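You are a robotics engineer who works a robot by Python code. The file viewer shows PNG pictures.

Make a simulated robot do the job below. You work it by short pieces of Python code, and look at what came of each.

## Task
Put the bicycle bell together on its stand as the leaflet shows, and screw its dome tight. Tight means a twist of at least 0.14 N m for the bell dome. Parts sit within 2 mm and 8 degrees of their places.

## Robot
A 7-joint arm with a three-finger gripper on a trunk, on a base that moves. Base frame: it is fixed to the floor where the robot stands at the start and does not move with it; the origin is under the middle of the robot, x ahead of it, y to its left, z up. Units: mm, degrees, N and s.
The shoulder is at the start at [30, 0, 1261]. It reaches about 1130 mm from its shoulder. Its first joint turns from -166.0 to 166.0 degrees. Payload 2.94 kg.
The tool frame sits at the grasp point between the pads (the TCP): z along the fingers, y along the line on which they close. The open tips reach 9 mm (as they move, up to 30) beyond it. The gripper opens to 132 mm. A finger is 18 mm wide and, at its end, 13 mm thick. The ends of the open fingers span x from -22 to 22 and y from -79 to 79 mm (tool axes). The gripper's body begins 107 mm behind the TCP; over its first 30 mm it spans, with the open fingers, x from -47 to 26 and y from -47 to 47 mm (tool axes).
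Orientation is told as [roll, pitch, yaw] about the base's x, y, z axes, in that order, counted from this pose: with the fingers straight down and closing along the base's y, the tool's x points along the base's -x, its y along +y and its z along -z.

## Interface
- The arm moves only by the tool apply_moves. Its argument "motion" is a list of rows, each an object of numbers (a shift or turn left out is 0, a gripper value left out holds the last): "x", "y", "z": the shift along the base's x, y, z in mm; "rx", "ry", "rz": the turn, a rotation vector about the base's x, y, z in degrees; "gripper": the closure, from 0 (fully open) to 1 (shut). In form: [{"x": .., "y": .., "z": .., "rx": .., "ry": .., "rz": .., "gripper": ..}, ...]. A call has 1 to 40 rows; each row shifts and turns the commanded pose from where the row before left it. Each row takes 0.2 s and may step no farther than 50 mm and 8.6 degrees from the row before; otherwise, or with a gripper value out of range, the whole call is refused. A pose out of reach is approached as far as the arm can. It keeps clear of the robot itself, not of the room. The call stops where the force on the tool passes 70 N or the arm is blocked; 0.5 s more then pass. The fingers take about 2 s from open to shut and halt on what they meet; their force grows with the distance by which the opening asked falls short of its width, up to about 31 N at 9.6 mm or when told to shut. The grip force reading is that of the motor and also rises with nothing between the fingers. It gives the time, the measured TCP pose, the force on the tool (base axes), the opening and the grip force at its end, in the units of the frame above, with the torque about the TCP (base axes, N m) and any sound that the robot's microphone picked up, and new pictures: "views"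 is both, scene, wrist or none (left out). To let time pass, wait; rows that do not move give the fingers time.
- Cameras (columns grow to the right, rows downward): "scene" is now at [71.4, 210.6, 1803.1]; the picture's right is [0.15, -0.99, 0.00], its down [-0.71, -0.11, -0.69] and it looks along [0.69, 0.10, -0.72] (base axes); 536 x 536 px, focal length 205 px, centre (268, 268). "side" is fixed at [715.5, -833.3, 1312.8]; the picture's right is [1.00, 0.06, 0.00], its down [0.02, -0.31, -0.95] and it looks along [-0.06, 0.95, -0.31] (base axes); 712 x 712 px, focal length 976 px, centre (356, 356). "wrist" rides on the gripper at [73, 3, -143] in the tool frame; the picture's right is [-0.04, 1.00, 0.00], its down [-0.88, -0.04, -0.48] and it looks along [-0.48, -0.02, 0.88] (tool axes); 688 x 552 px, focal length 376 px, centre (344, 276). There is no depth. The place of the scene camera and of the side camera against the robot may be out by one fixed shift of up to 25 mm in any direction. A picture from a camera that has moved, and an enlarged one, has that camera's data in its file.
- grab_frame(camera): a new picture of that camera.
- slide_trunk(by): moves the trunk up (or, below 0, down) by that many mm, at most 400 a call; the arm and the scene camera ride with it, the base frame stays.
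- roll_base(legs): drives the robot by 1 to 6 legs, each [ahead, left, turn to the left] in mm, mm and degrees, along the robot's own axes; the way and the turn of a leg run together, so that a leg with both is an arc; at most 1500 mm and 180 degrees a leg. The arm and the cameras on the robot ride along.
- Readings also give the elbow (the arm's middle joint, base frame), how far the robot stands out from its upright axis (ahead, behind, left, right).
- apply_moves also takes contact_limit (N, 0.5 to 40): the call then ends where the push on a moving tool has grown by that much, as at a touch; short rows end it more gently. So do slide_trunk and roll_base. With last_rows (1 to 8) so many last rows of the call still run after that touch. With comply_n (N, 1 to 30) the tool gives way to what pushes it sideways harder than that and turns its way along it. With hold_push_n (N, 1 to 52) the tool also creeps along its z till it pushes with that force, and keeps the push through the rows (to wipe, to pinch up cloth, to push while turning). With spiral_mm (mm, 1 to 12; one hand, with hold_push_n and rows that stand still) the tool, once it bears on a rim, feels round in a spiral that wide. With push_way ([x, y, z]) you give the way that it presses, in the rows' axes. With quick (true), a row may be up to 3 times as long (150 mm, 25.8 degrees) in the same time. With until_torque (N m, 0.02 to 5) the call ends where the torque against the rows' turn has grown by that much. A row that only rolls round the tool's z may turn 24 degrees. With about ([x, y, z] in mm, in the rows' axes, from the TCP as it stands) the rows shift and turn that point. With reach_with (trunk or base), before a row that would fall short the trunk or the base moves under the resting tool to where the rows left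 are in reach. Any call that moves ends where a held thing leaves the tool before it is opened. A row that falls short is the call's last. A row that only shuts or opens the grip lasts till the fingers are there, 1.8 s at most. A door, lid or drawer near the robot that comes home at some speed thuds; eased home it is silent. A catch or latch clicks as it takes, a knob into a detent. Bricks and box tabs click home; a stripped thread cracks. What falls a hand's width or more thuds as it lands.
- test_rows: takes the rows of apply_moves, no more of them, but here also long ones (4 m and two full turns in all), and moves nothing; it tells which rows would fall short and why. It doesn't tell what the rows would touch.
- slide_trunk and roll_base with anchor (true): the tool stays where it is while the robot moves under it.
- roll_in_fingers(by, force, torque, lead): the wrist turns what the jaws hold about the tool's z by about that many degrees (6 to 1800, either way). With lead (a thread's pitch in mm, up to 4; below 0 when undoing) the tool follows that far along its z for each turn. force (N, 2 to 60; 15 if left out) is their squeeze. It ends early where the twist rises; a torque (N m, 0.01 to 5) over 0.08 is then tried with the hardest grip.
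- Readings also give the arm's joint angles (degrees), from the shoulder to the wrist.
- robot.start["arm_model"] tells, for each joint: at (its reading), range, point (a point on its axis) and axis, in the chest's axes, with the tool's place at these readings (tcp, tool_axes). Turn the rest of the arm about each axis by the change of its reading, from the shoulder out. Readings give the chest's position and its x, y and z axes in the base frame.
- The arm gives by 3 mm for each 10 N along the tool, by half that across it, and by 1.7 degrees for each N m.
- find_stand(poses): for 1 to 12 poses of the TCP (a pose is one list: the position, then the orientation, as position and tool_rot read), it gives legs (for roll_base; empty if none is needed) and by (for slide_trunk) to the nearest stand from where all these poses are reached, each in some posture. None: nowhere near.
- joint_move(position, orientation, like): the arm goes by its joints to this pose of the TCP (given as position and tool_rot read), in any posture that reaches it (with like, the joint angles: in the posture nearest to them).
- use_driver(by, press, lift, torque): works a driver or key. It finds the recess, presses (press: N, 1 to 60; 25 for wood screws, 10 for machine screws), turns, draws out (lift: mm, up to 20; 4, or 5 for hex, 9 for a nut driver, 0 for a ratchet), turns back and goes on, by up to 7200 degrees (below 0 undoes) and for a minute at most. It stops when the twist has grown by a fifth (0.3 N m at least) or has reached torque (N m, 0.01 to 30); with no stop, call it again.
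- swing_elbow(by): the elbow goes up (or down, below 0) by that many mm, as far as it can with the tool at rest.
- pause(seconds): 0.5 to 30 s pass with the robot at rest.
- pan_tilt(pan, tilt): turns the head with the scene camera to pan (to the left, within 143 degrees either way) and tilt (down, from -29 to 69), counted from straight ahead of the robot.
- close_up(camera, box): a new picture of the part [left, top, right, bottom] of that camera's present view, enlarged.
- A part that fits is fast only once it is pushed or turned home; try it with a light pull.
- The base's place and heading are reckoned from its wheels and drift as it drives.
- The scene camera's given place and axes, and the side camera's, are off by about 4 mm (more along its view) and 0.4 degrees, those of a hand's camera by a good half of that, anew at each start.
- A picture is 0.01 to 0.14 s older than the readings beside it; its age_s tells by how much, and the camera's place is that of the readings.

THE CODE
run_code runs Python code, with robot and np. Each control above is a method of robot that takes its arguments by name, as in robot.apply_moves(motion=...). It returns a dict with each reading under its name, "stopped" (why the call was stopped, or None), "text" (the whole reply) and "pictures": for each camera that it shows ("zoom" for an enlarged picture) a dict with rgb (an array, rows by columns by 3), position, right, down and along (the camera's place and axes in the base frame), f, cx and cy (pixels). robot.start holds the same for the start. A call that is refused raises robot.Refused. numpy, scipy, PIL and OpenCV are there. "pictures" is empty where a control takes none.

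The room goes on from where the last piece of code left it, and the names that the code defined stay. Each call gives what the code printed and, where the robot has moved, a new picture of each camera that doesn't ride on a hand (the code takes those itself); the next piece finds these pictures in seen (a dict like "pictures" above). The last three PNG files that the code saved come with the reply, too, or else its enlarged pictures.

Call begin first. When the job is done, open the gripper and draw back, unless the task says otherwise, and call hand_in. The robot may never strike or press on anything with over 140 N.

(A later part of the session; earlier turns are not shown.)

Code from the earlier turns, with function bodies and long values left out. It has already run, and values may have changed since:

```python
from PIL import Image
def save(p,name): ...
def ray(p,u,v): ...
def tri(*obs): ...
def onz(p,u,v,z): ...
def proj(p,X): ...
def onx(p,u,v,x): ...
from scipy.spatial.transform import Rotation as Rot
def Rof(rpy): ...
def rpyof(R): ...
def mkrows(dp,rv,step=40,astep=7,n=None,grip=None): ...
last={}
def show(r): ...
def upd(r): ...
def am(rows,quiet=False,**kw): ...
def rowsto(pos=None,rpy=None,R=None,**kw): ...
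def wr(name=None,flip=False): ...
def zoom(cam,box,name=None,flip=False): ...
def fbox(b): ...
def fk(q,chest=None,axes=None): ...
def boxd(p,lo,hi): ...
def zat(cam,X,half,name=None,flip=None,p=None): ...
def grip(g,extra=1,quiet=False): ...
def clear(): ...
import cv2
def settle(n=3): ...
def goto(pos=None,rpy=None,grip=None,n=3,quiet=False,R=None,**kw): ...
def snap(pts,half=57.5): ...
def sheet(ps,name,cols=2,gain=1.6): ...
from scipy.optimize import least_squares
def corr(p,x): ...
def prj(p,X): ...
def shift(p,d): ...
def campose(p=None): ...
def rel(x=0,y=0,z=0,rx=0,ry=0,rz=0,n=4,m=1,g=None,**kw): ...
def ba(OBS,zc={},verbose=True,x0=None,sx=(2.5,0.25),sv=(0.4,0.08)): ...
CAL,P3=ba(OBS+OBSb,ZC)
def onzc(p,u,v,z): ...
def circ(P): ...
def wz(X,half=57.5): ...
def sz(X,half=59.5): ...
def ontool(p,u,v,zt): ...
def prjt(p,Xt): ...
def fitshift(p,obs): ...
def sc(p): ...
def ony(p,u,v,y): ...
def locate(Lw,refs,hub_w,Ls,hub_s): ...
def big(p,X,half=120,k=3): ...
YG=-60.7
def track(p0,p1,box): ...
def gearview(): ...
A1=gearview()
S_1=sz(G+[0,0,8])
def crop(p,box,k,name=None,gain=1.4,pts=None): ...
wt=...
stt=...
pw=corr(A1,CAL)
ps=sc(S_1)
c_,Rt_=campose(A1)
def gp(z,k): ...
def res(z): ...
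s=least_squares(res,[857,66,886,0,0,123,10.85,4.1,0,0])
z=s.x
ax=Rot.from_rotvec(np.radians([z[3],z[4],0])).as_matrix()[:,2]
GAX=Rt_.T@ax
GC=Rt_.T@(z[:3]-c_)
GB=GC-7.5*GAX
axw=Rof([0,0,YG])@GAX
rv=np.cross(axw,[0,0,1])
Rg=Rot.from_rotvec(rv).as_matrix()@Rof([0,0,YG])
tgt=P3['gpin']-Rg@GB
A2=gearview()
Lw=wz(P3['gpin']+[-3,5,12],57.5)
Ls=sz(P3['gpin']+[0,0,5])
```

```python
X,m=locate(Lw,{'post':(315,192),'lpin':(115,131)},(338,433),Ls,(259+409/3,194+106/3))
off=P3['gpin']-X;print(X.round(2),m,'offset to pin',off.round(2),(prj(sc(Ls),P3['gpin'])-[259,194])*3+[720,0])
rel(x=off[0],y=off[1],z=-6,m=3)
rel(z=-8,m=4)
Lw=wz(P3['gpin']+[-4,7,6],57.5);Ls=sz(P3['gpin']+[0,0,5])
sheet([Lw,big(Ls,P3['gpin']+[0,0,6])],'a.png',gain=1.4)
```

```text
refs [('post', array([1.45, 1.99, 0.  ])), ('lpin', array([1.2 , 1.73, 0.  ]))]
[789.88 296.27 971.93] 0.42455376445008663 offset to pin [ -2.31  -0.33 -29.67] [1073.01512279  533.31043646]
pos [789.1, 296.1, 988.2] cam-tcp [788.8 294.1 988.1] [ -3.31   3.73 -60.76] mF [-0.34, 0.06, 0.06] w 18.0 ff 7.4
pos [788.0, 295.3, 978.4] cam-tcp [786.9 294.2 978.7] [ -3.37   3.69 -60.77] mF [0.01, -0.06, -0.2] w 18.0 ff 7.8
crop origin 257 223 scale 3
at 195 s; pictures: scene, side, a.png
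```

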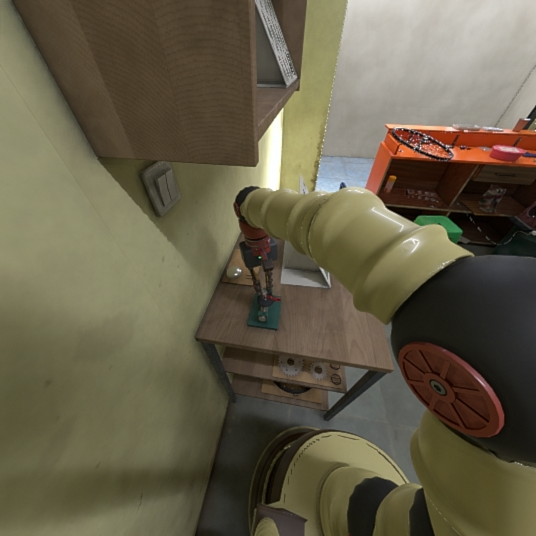

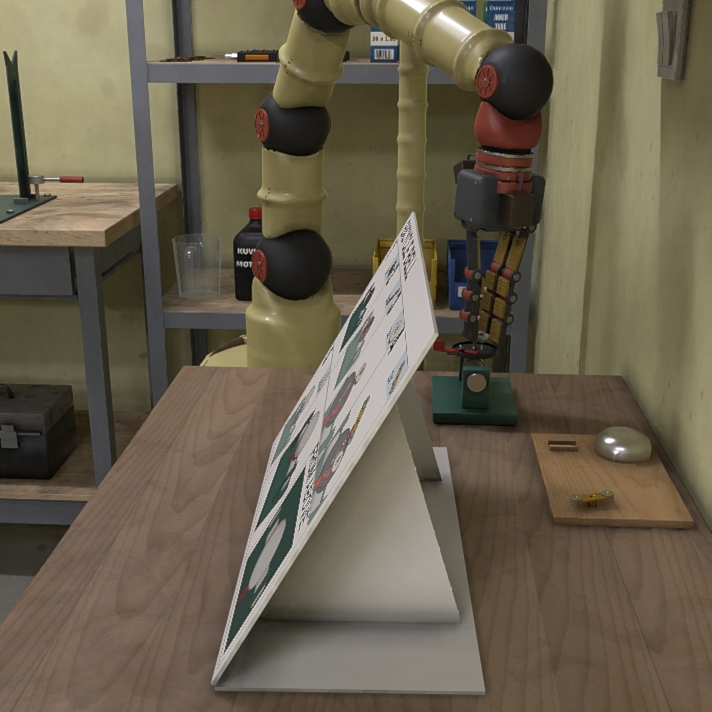

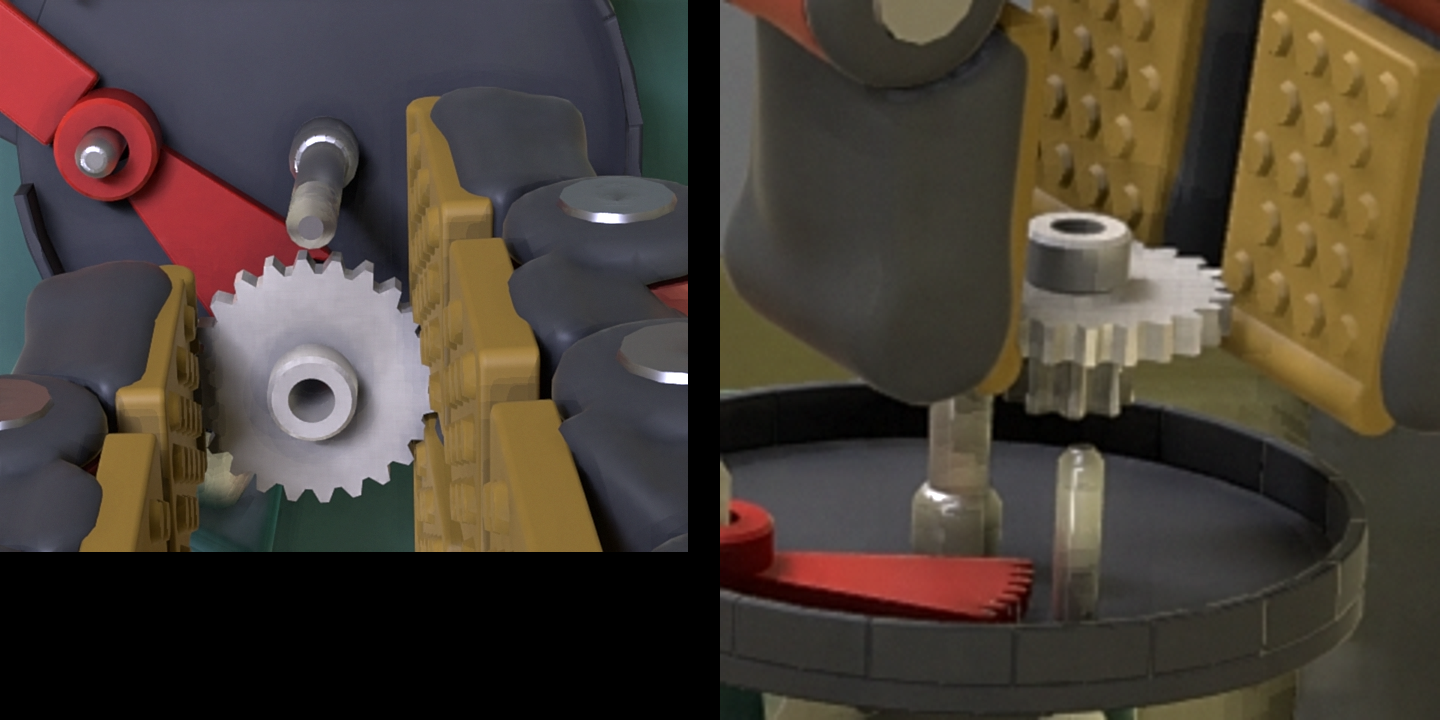

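```python
X,m=locate(Lw,{'post':(310,229),'lpin':(94,160)},(311,401),Ls,(257+(1079-720)/3,223+226/3))
off=P3['gpin']-X;print(X.round(2),m,'offset to pin',off.round(2))
rel(x=off[0],y=off[1],z=-2.0,m=2)
Lw=wz(P3['gpin']+[-4,7,6],57.5);Ls=sz(P3['gpin']+[0,0,5])
sheet([Lw,big(Ls,P3['gpin']+[0,0,6])],'a.png',gain=1.4)
```

```text
refs [('post', array([1.76, 1.42, 0.  ])), ('lpin', array([1.5 , 1.31, 0.  ]))]
[786.8  296.66 957.4 ] 0.4035737036886373 offset to pin [  0.77  -0.72 -15.14]
pos [788.5, 294.3, 977.1] cam-tcp [788.9 294.1 978.1] [ -3.35   3.8  -60.67] mF [0.05, -0.02, 0.14] w 18.0 ff 6.8
crop origin 257 223 scale 3
at 196 s; pictures: scene, side, a.png
```

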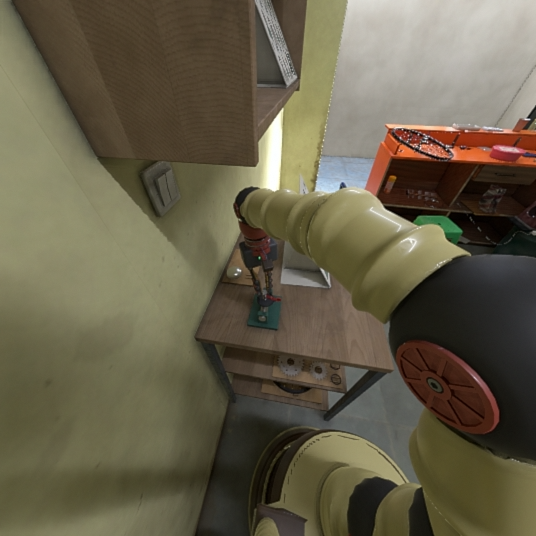

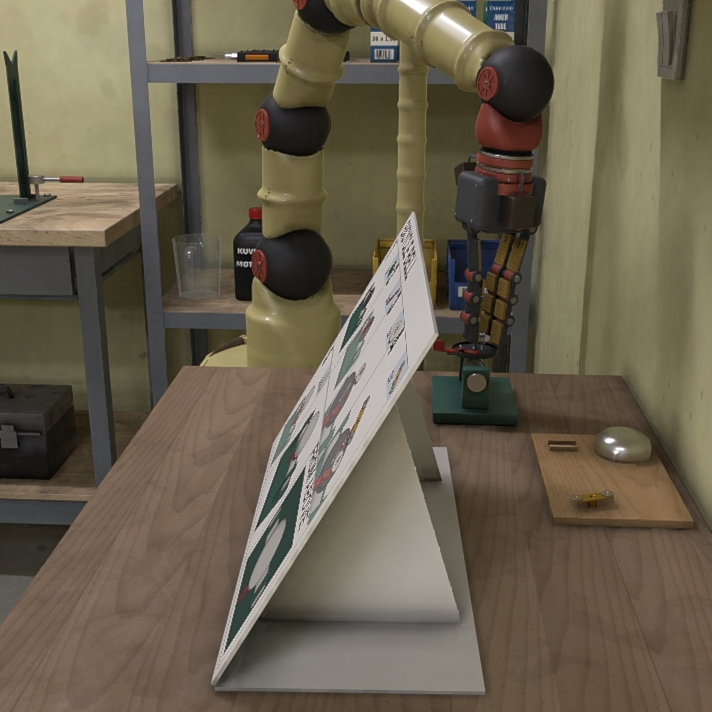

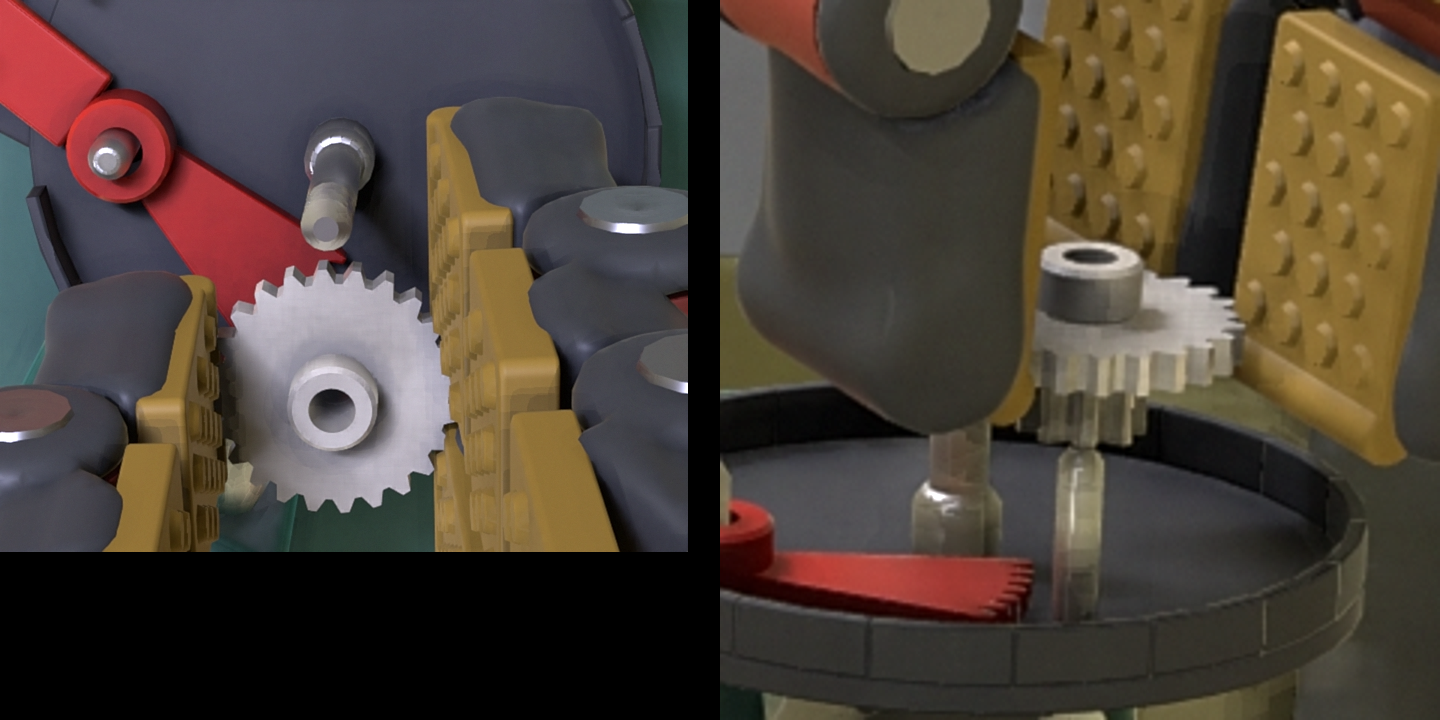

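```python
X,m=locate(Lw,{'post':(325,229),'lpin':(107,161)},(332,410),Ls,(257+(1091-720)/3,223+256/3))
off=P3['gpin']-X;print(X.round(2),m,'offset to pin',off.round(2))
if np.hypot(*off[:2])>0.3: rel(x=off[0]*0.7,y=off[1]*0.7,n=2)
r=am([{'z':-0.4}]*13+[{'x':0.}]*3,contact_limit=2.0)
rel()
Lw=wz(P3['gpin']+[-4,7,3],57.5);Ls=sz(P3['gpin']+[0,0,5])
sheet([Lw,big(Ls,P3['gpin']+[0,0,3])],'a.png',gain=1.4)
```

```text
refs [('post', array([0.64, 0.87, 0.  ])), ('lpin', array([0.46, 0.84, 0.  ]))]
[787.7  295.73 955.62] 0.23098029748557267 offset to pin [ -0.13   0.21 -13.36]
t 199.1 pos [789.4, 294.1, 974.8] rot [-3.4, 3.9, -60.7] F [-0.1, 1.5, 0.3] T [0.01, 0.01, 0.02] w 18.0 ff 7.8 stop stopped in row 12: the force on the tool changed by as much as was asked; the commanded pose now lies on the row's line, as far along as the tool got
   q [-35.5, 3.0, 20.7, 86.9, -3.0, 73.4, 5.7] elb [582.8, 623.1, 1349.5]
   >> joints allow a turn about the tool's z of: [160.0, -170.0]
   >> stopped in row 12: the force on the tool changed by as much as was asked; the commanded pose now lies on the row's line, as far along as the tool got
pos [789.4, 294.1, 974.9] cam-tcp [788.6 293.9 974.9] [ -3.34   3.9  -60.78] mF [-0.1, 0.91, -0.08] w 18.0 ff 8.0
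crop origin 257 237 scale 3
at 200 s; pictures: scene, side, a.png
```

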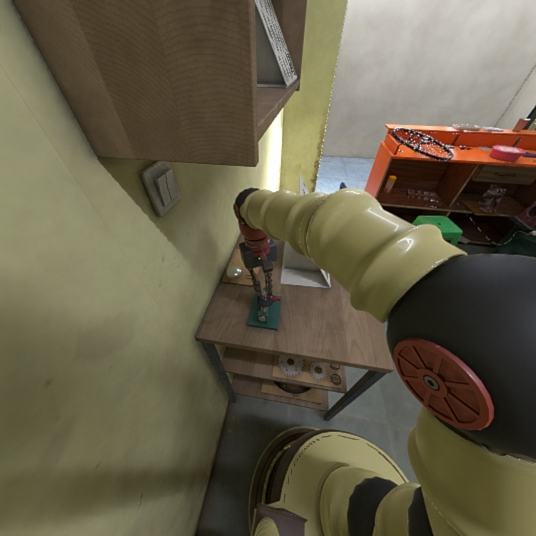

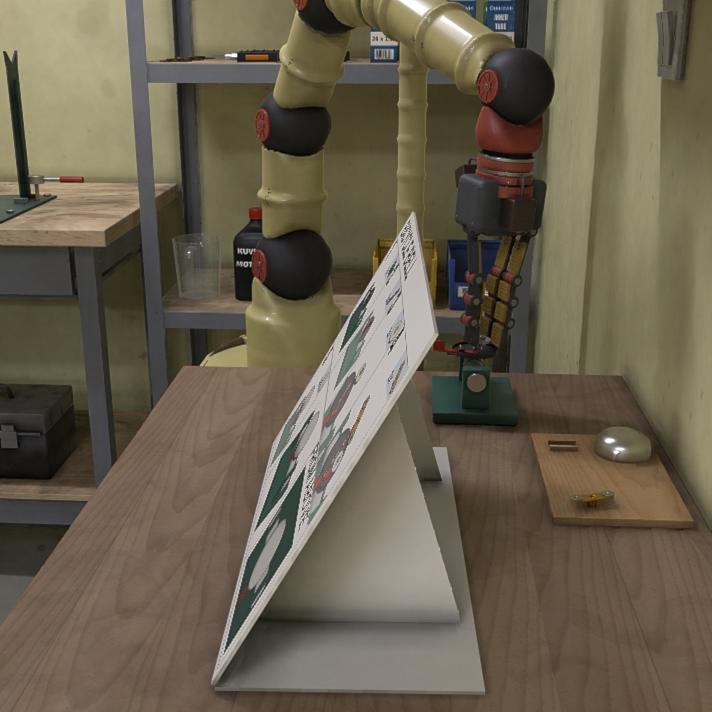

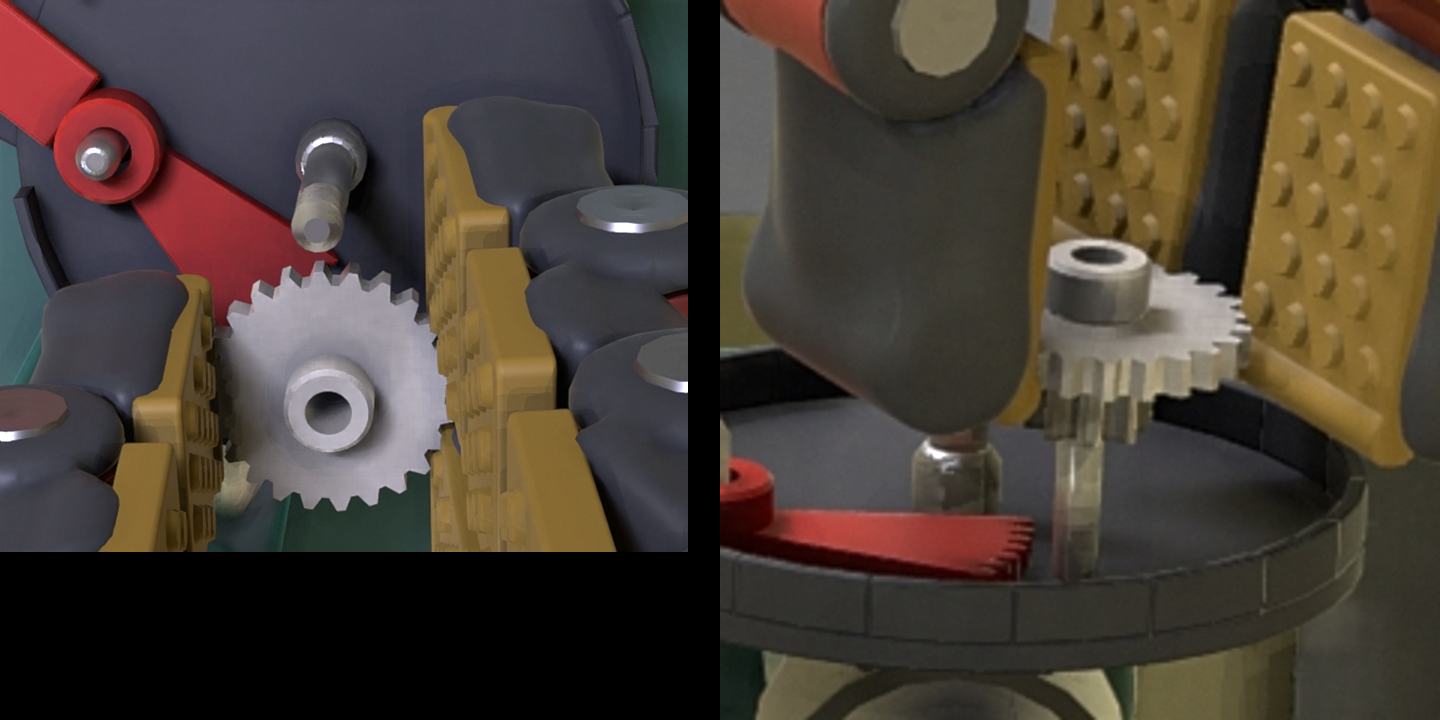

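```python
X,m=locate(Lw,{'post':(316,231),'lpin':(95,161)},(328,413),Ls,(257+(1099-720)/3,237+254/3))
off=P3['gpin']-X;print(X.round(2),m,'offset to pin',off.round(2))
rel(x=-0.5,y=0.7,n=3)
r=am([{'z':-0.4}]*10+[{'x':0.}]*3,contact_limit=2.0)
rel()
Lw=wz(P3['gpin']+[-4,7,3],57.5);Ls=sz(P3['gpin']+[0,0,5])
sheet([Lw,big(Ls,P3['gpin']+[0,0,3])],'a.png',gain=1.4)
```

```text
refs [('post', array([1.39, 0.53, 0.  ])), ('lpin', array([1.25, 0.39, 0.  ]))]
[788.27 295.08 953.04] 0.2790761773957946 offset to pin [ -0.7    0.86 -10.77]
pos [789.0, 293.8, 974.4] cam-tcp [788.7 294.9 974.2] [ -3.43   3.8  -60.75] mF [0.02, -0.45, -0.31] w 18.0 ff 7.5
t 202.8 pos [788.7, 293.8, 972.3] rot [-3.3, 3.7, -60.7] F [-0.4, -0.3, 0.3] T [-0.04, -0.03, 0.0] w 18.0 ff 7.8 stop stopped in row 6: the force on the tool changed by as much as was asked; the commanded pose now lies on the row's line, as far along as the tool got
   q [-35.4, 2.8, 20.8, 87.2, -3.0, 73.1, 5.7] elb [581.0, 624.9, 1349.7]
   >> joints allow a turn about the tool's z of: [160.0, -170.0]
   >> stopped in row 6: the force on the tool changed by as much as was asked; the commanded pose now lies on the row's line, as far along as the tool got
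pos [788.7, 293.7, 972.4] cam-tcp [789.2 294.4 973.2] [ -3.26   3.72 -60.73] mF [0.4, -0.34, 0.12] w 18.0 ff 7.5
crop origin 257 237 scale 3
at 204 s; pictures: scene, side, a.png
```

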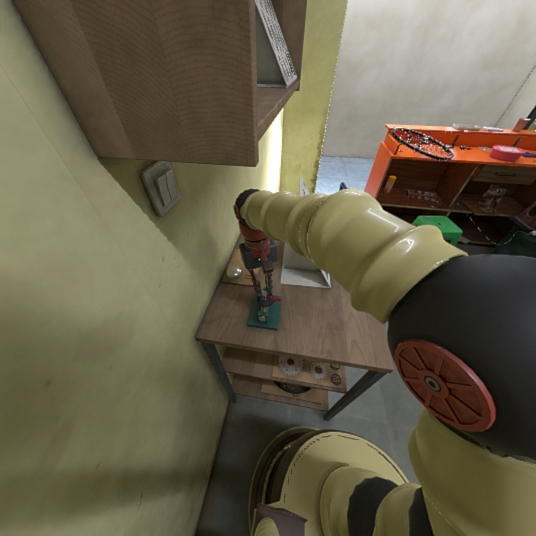

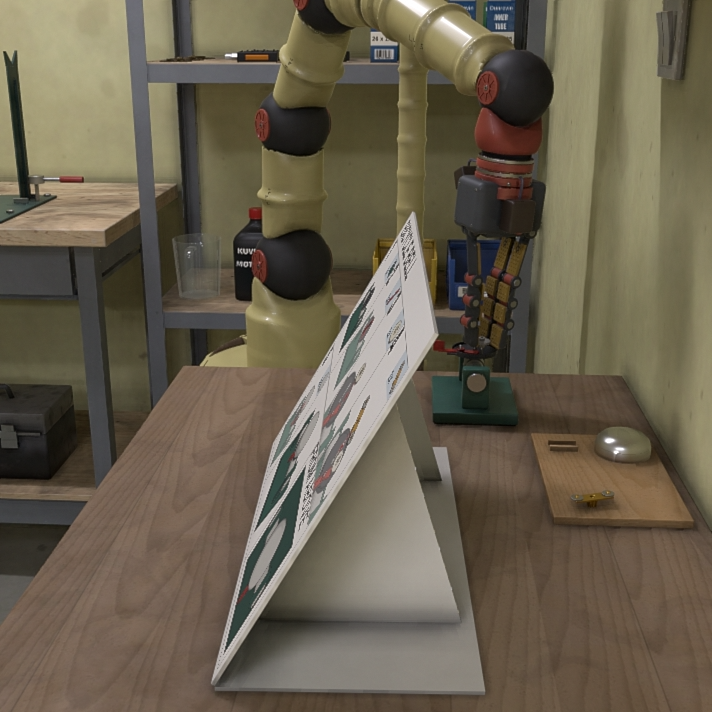

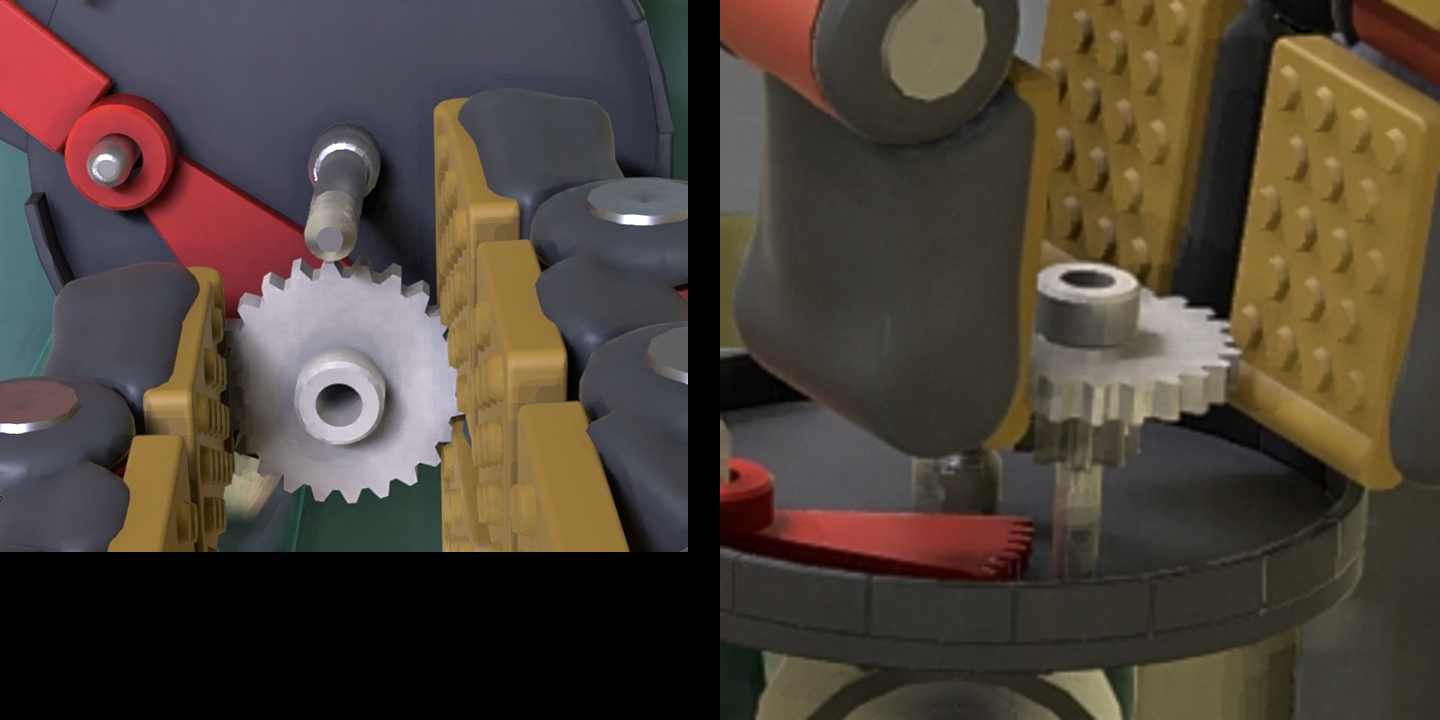

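```python
X,m=locate(Lw,{'post':(330,239),'lpin':(105,167)},(339,404),Ls,(257+(1087-720)/3,237+278/3))
off=P3['gpin']-X;print(X.round(2),m,'offset to pin',off.round(2))
for i in range(5):
    r=rel(z=-1.0,m=2,n=4)
    if np.linalg.norm(r['mean force'])>1.8: break
Lw=wz(P3['gpin']+[-4,7,3],57.5);Ls=sz(P3['gpin']+[0,0,5])
sheet([Lw,big(Ls,P3['gpin']+[0,0,3])],'a.png',gain=1.4)
```

```text
refs [('post', array([0.18, 0.53, 0.  ])), ('lpin', array([0.15, 0.49, 0.  ]))]
[787.65 295.66 951.18] 0.15497662483588187 offset to pin [-0.08  0.27 -8.91]
pos [788.7, 294.1, 971.9] cam-tcp [789.  294.4 974. ] [ -3.28   3.52 -60.76] mF [1.39, -1.73, 0.56] w 18.0 ff 7.7
crop origin 257 237 scale 3
at 205 s; pictures: scene, side, a.png
```

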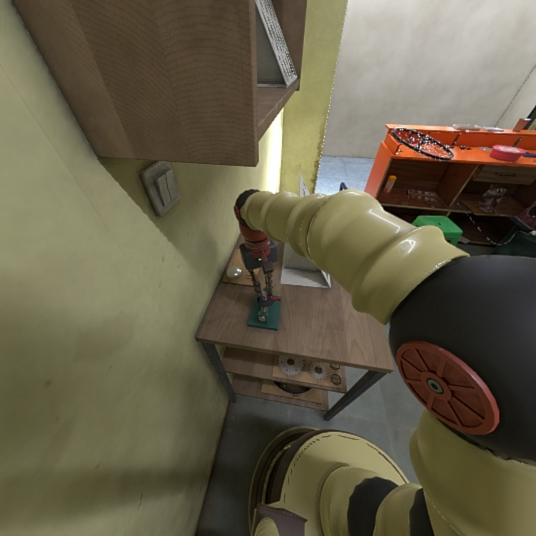

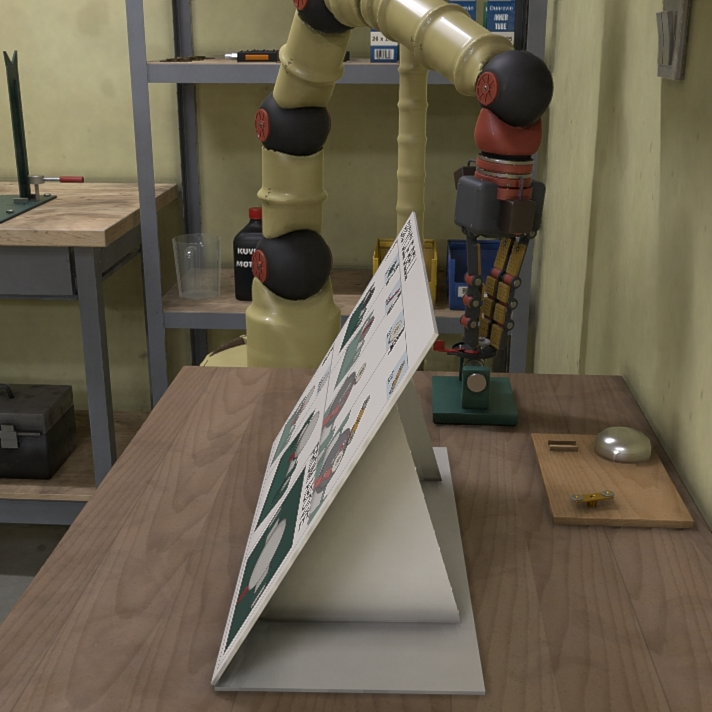

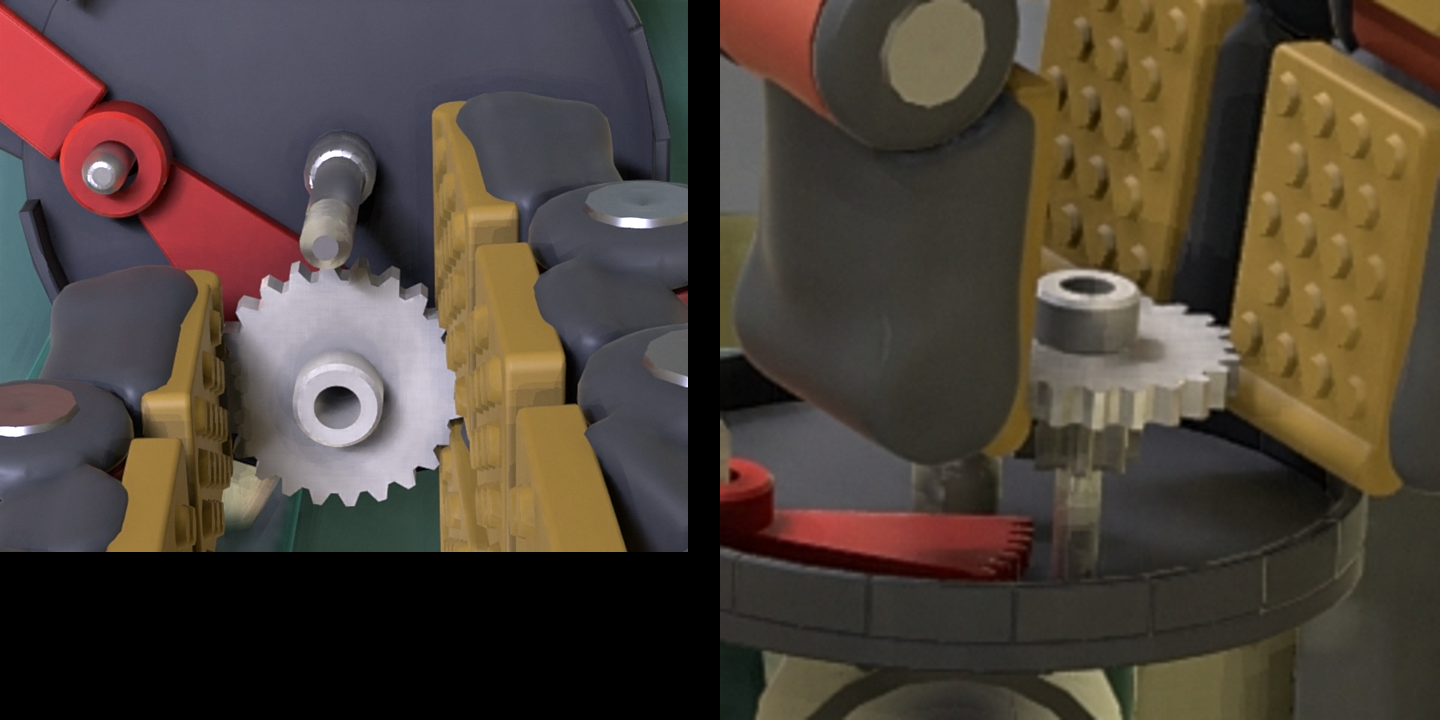

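```python
def descend(total,step=0.8,fz=2.5,k=0.12,lat=5):
    done=0;F=np.array(last.get('mean force') or [0,0,0],float)
    while done<total-1e-6:
        d=np.where(np.abs(F[:2])>0.5,F[:2]*k,0)
        dz=step if np.hypot(*F[:2])<3 else 0
        r=rel(x=d[0],y=d[1],z=-dz,m=1,n=4);done+=dz if dz else 0.1
        F=np.array(r['mean force'])
        if F[2]>fz or np.hypot(*F[:2])>lat or r['stopped']: break
    return done
print(descend(5.0))
Lw=wz(P3['gpin']+[-4,7,0],57.5);Ls=sz(P3['gpin']+[0,0,5])
sheet([Lw,big(Ls,P3['gpin']+[0,0,0])],'a.png',gain=1.4)
```

```text
pos [788.6, 294.5, 971.2] cam-tcp [789.7 293.8 970.7] [ -3.22   3.79 -60.77] mF [-0.02, -0.06, 0.07] w 18.0 ff 7.5
pos [788.5, 294.8, 970.7] cam-tcp [789.6 295.2 970.9] [ -3.39   3.58 -60.73] mF [0.78, -1.38, 0.33] w 18.0 ff 7.9
pos [788.6, 294.8, 969.9] cam-tcp [789.5 295.4 969.4] [ -3.47   3.7  -60.9 ] mF [-1.03, -0.89, 0.12] w 18.0 ff 7.5
pos [788.8, 294.6, 968.5] cam-tcp [789.2 294.8 968.1] [ -3.27   3.84 -60.71] mF [-0.12, -0.16, 0.02] w 18.0 ff 7.3
pos [789.3, 295.4, 968.0] cam-tcp [789.4 294.9 968.6] [ -3.33   3.75 -60.78] mF [-0.09, 0.05, -0.04] w 18.0 ff 7.6
pos [789.9, 294.1, 969.1] cam-tcp [789.6 295.1 967.7] [ -3.26   3.75 -60.71] mF [-0.04, 0.02, 0.03] w 18.0 ff 8.1
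pos [789.0, 295.1, 967.2] cam-tcp [789.3 293.8 966. ] [ -3.3    3.69 -60.73] mF [0.78, -0.63, 0.24] w 18.0 ff 8.0
5.6
crop origin 256 251 scale 3
at 213 s; pictures: scene, side, a.png
```

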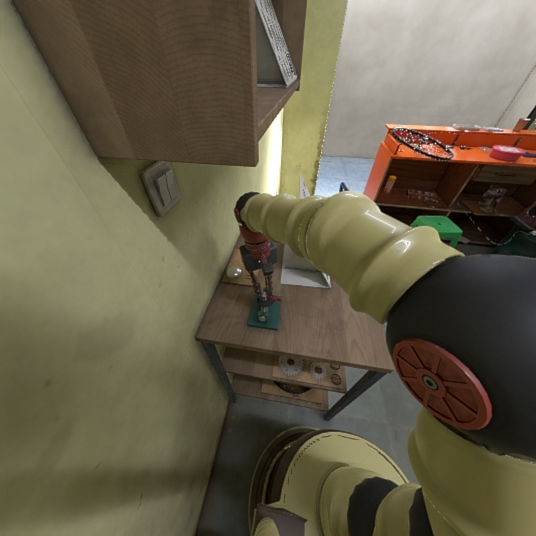

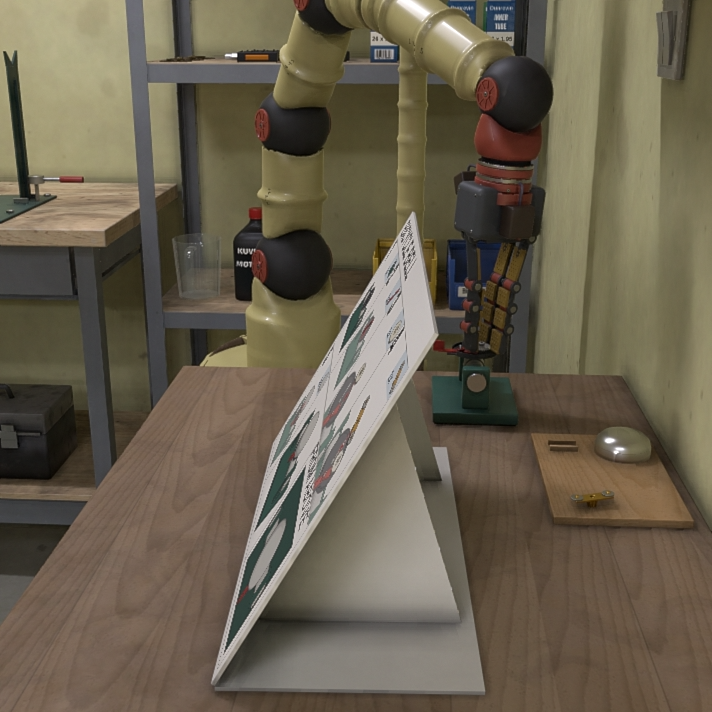

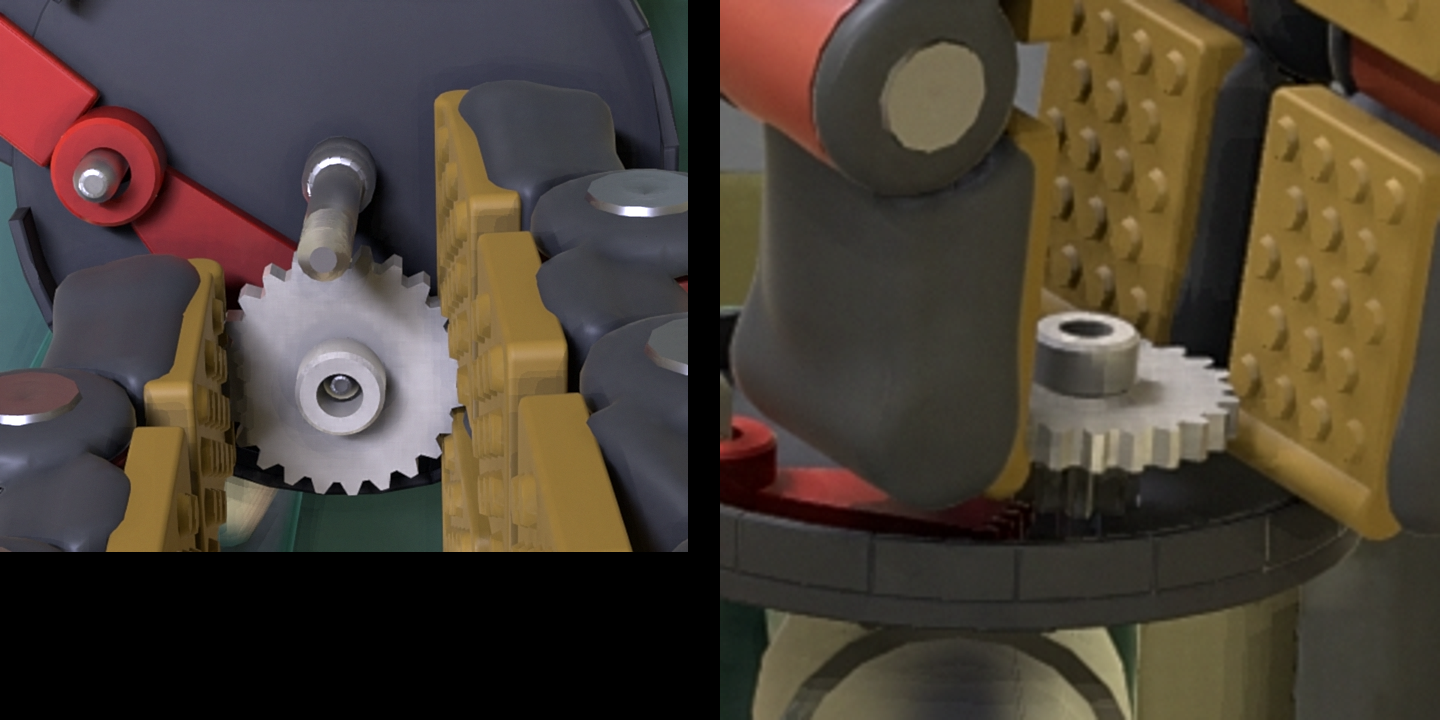

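```python
print(descend(3.5,step=0.6,fz=1.5))
Lw=wz(P3['gpin']+[-4,7,0],57.5);Ls=sz(P3['gpin']+[0,0,5])
sheet([Lw,big(Ls,P3['gpin']+[0,0,0])],'a.png',gain=1.4)
```

```text
pos [789.4, 295.0, 966.8] cam-tcp [789.8 293.6 965.4] [ -3.3    3.75 -60.73] mF [-0.12, -0.36, 0.1] w 18.0 ff 6.9
pos [789.1, 295.0, 966.8] cam-tcp [789.7 294.5 966.2] [ -3.27   3.76 -60.76] mF [0.28, 0.3, 1.53] w 18.0 ff 8.0
1.2
crop origin 256 251 scale 3
at 215 s; pictures: scene, side, a.png
```

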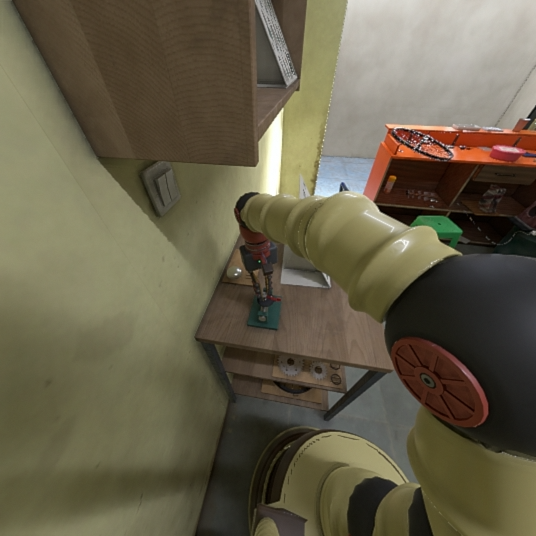

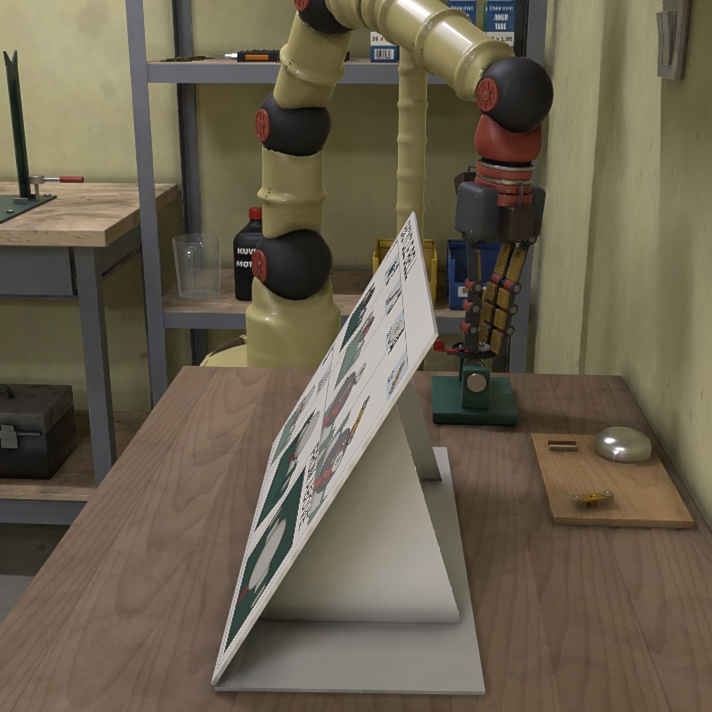

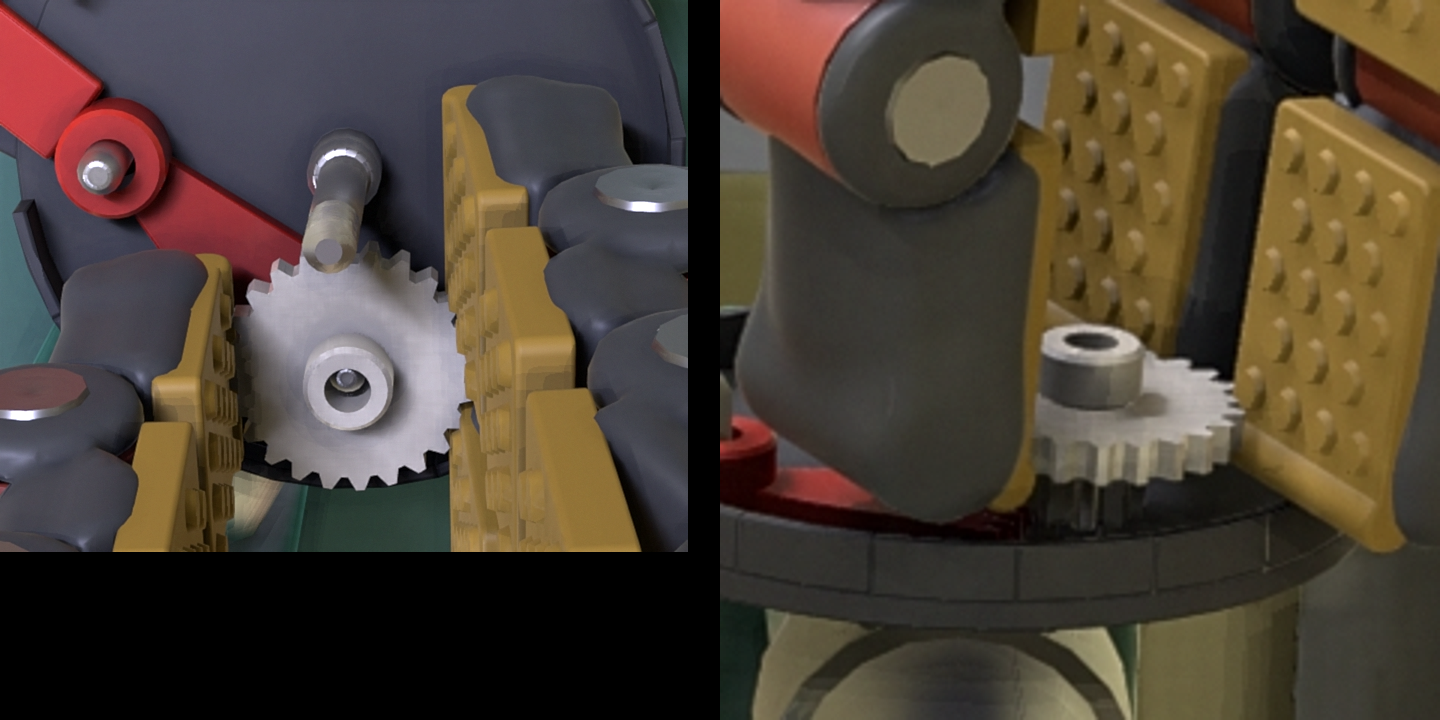

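```python
rel(z=1.2,n=2)
rel(g=0.80,n=6)
Lw=wz(P3['gpin']+[-4,7,0],57.5);Ls=sz(P3['gpin']+[0,0,5])
sheet([Lw,big(Ls,P3['gpin']+[0,0,0])],'a.png',gain=1.4)
```

```text
pos [788.9, 294.8, 966.9] cam-tcp [789.5 294.2 966.3] [ -3.32   3.81 -60.77] mF [0.22, 0.3, 0.16] w 18.0 ff 7.5
pos [788.6, 294.3, 967.0] cam-tcp [789.4 295.  966.6] [ -3.39   3.84 -60.76] mF [-0.21, -0.05, 0.11] w 26.3 ff 0.1
crop origin 256 251 scale 3
at 218 s; pictures: scene, side, a.png
```

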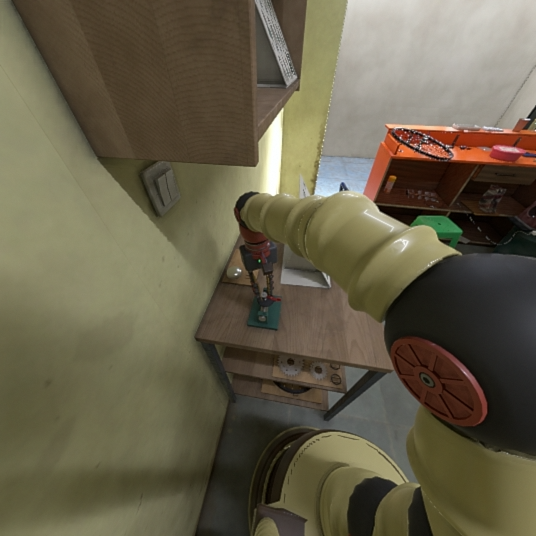

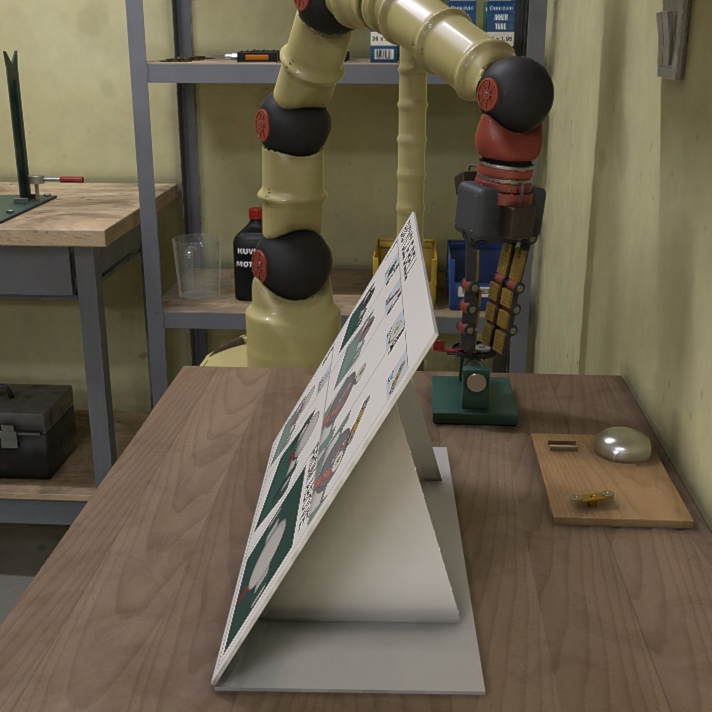

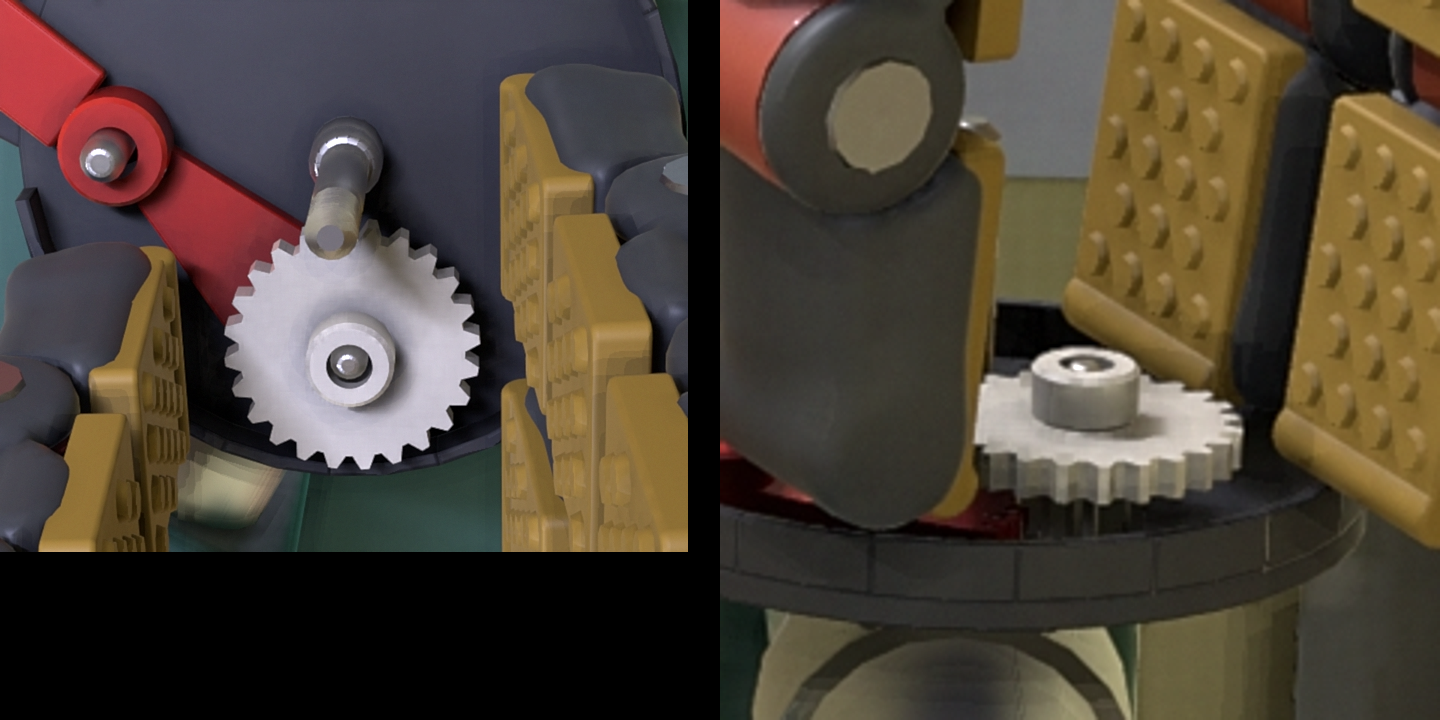

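```python
rel(z=12,m=6,n=1)
rel(z=23,m=3,n=1)
goto([785,300,1003],[0,0,-90],grip=0.55);clear()
Lw=wz(P3['post']+[-8,-3,-15],70);Ls=sz(P3['gpin']+[0,0,5])
sheet([Lw,big(Ls,P3['gpin']+[-8,0,0])],'a.png',gain=1.4)
```

```text
pos [788.5, 295.9, 979.5] cam-tcp [789.3 294.9 978.8] [ -3.3    3.82 -60.78] mF None w 26.3 ff 0.0
pos [789.5, 295.4, 1002.2] cam-tcp [ 790.   295.  1002.1] [ -3.4    3.86 -60.69] mF None w 26.3 ff 0.0
pos [783.9, 298.3, 1002.8] rot [0.0, -0.2, -90.0] w 59.2 ff 0.1 mF [0.16, 0.1, -0.05]
   axis clearance: shelf 94 leaflet 140 wall 214 chestz 939
crop origin 216 251 scale 3
at 222 s; pictures: scene, side, a.png
```

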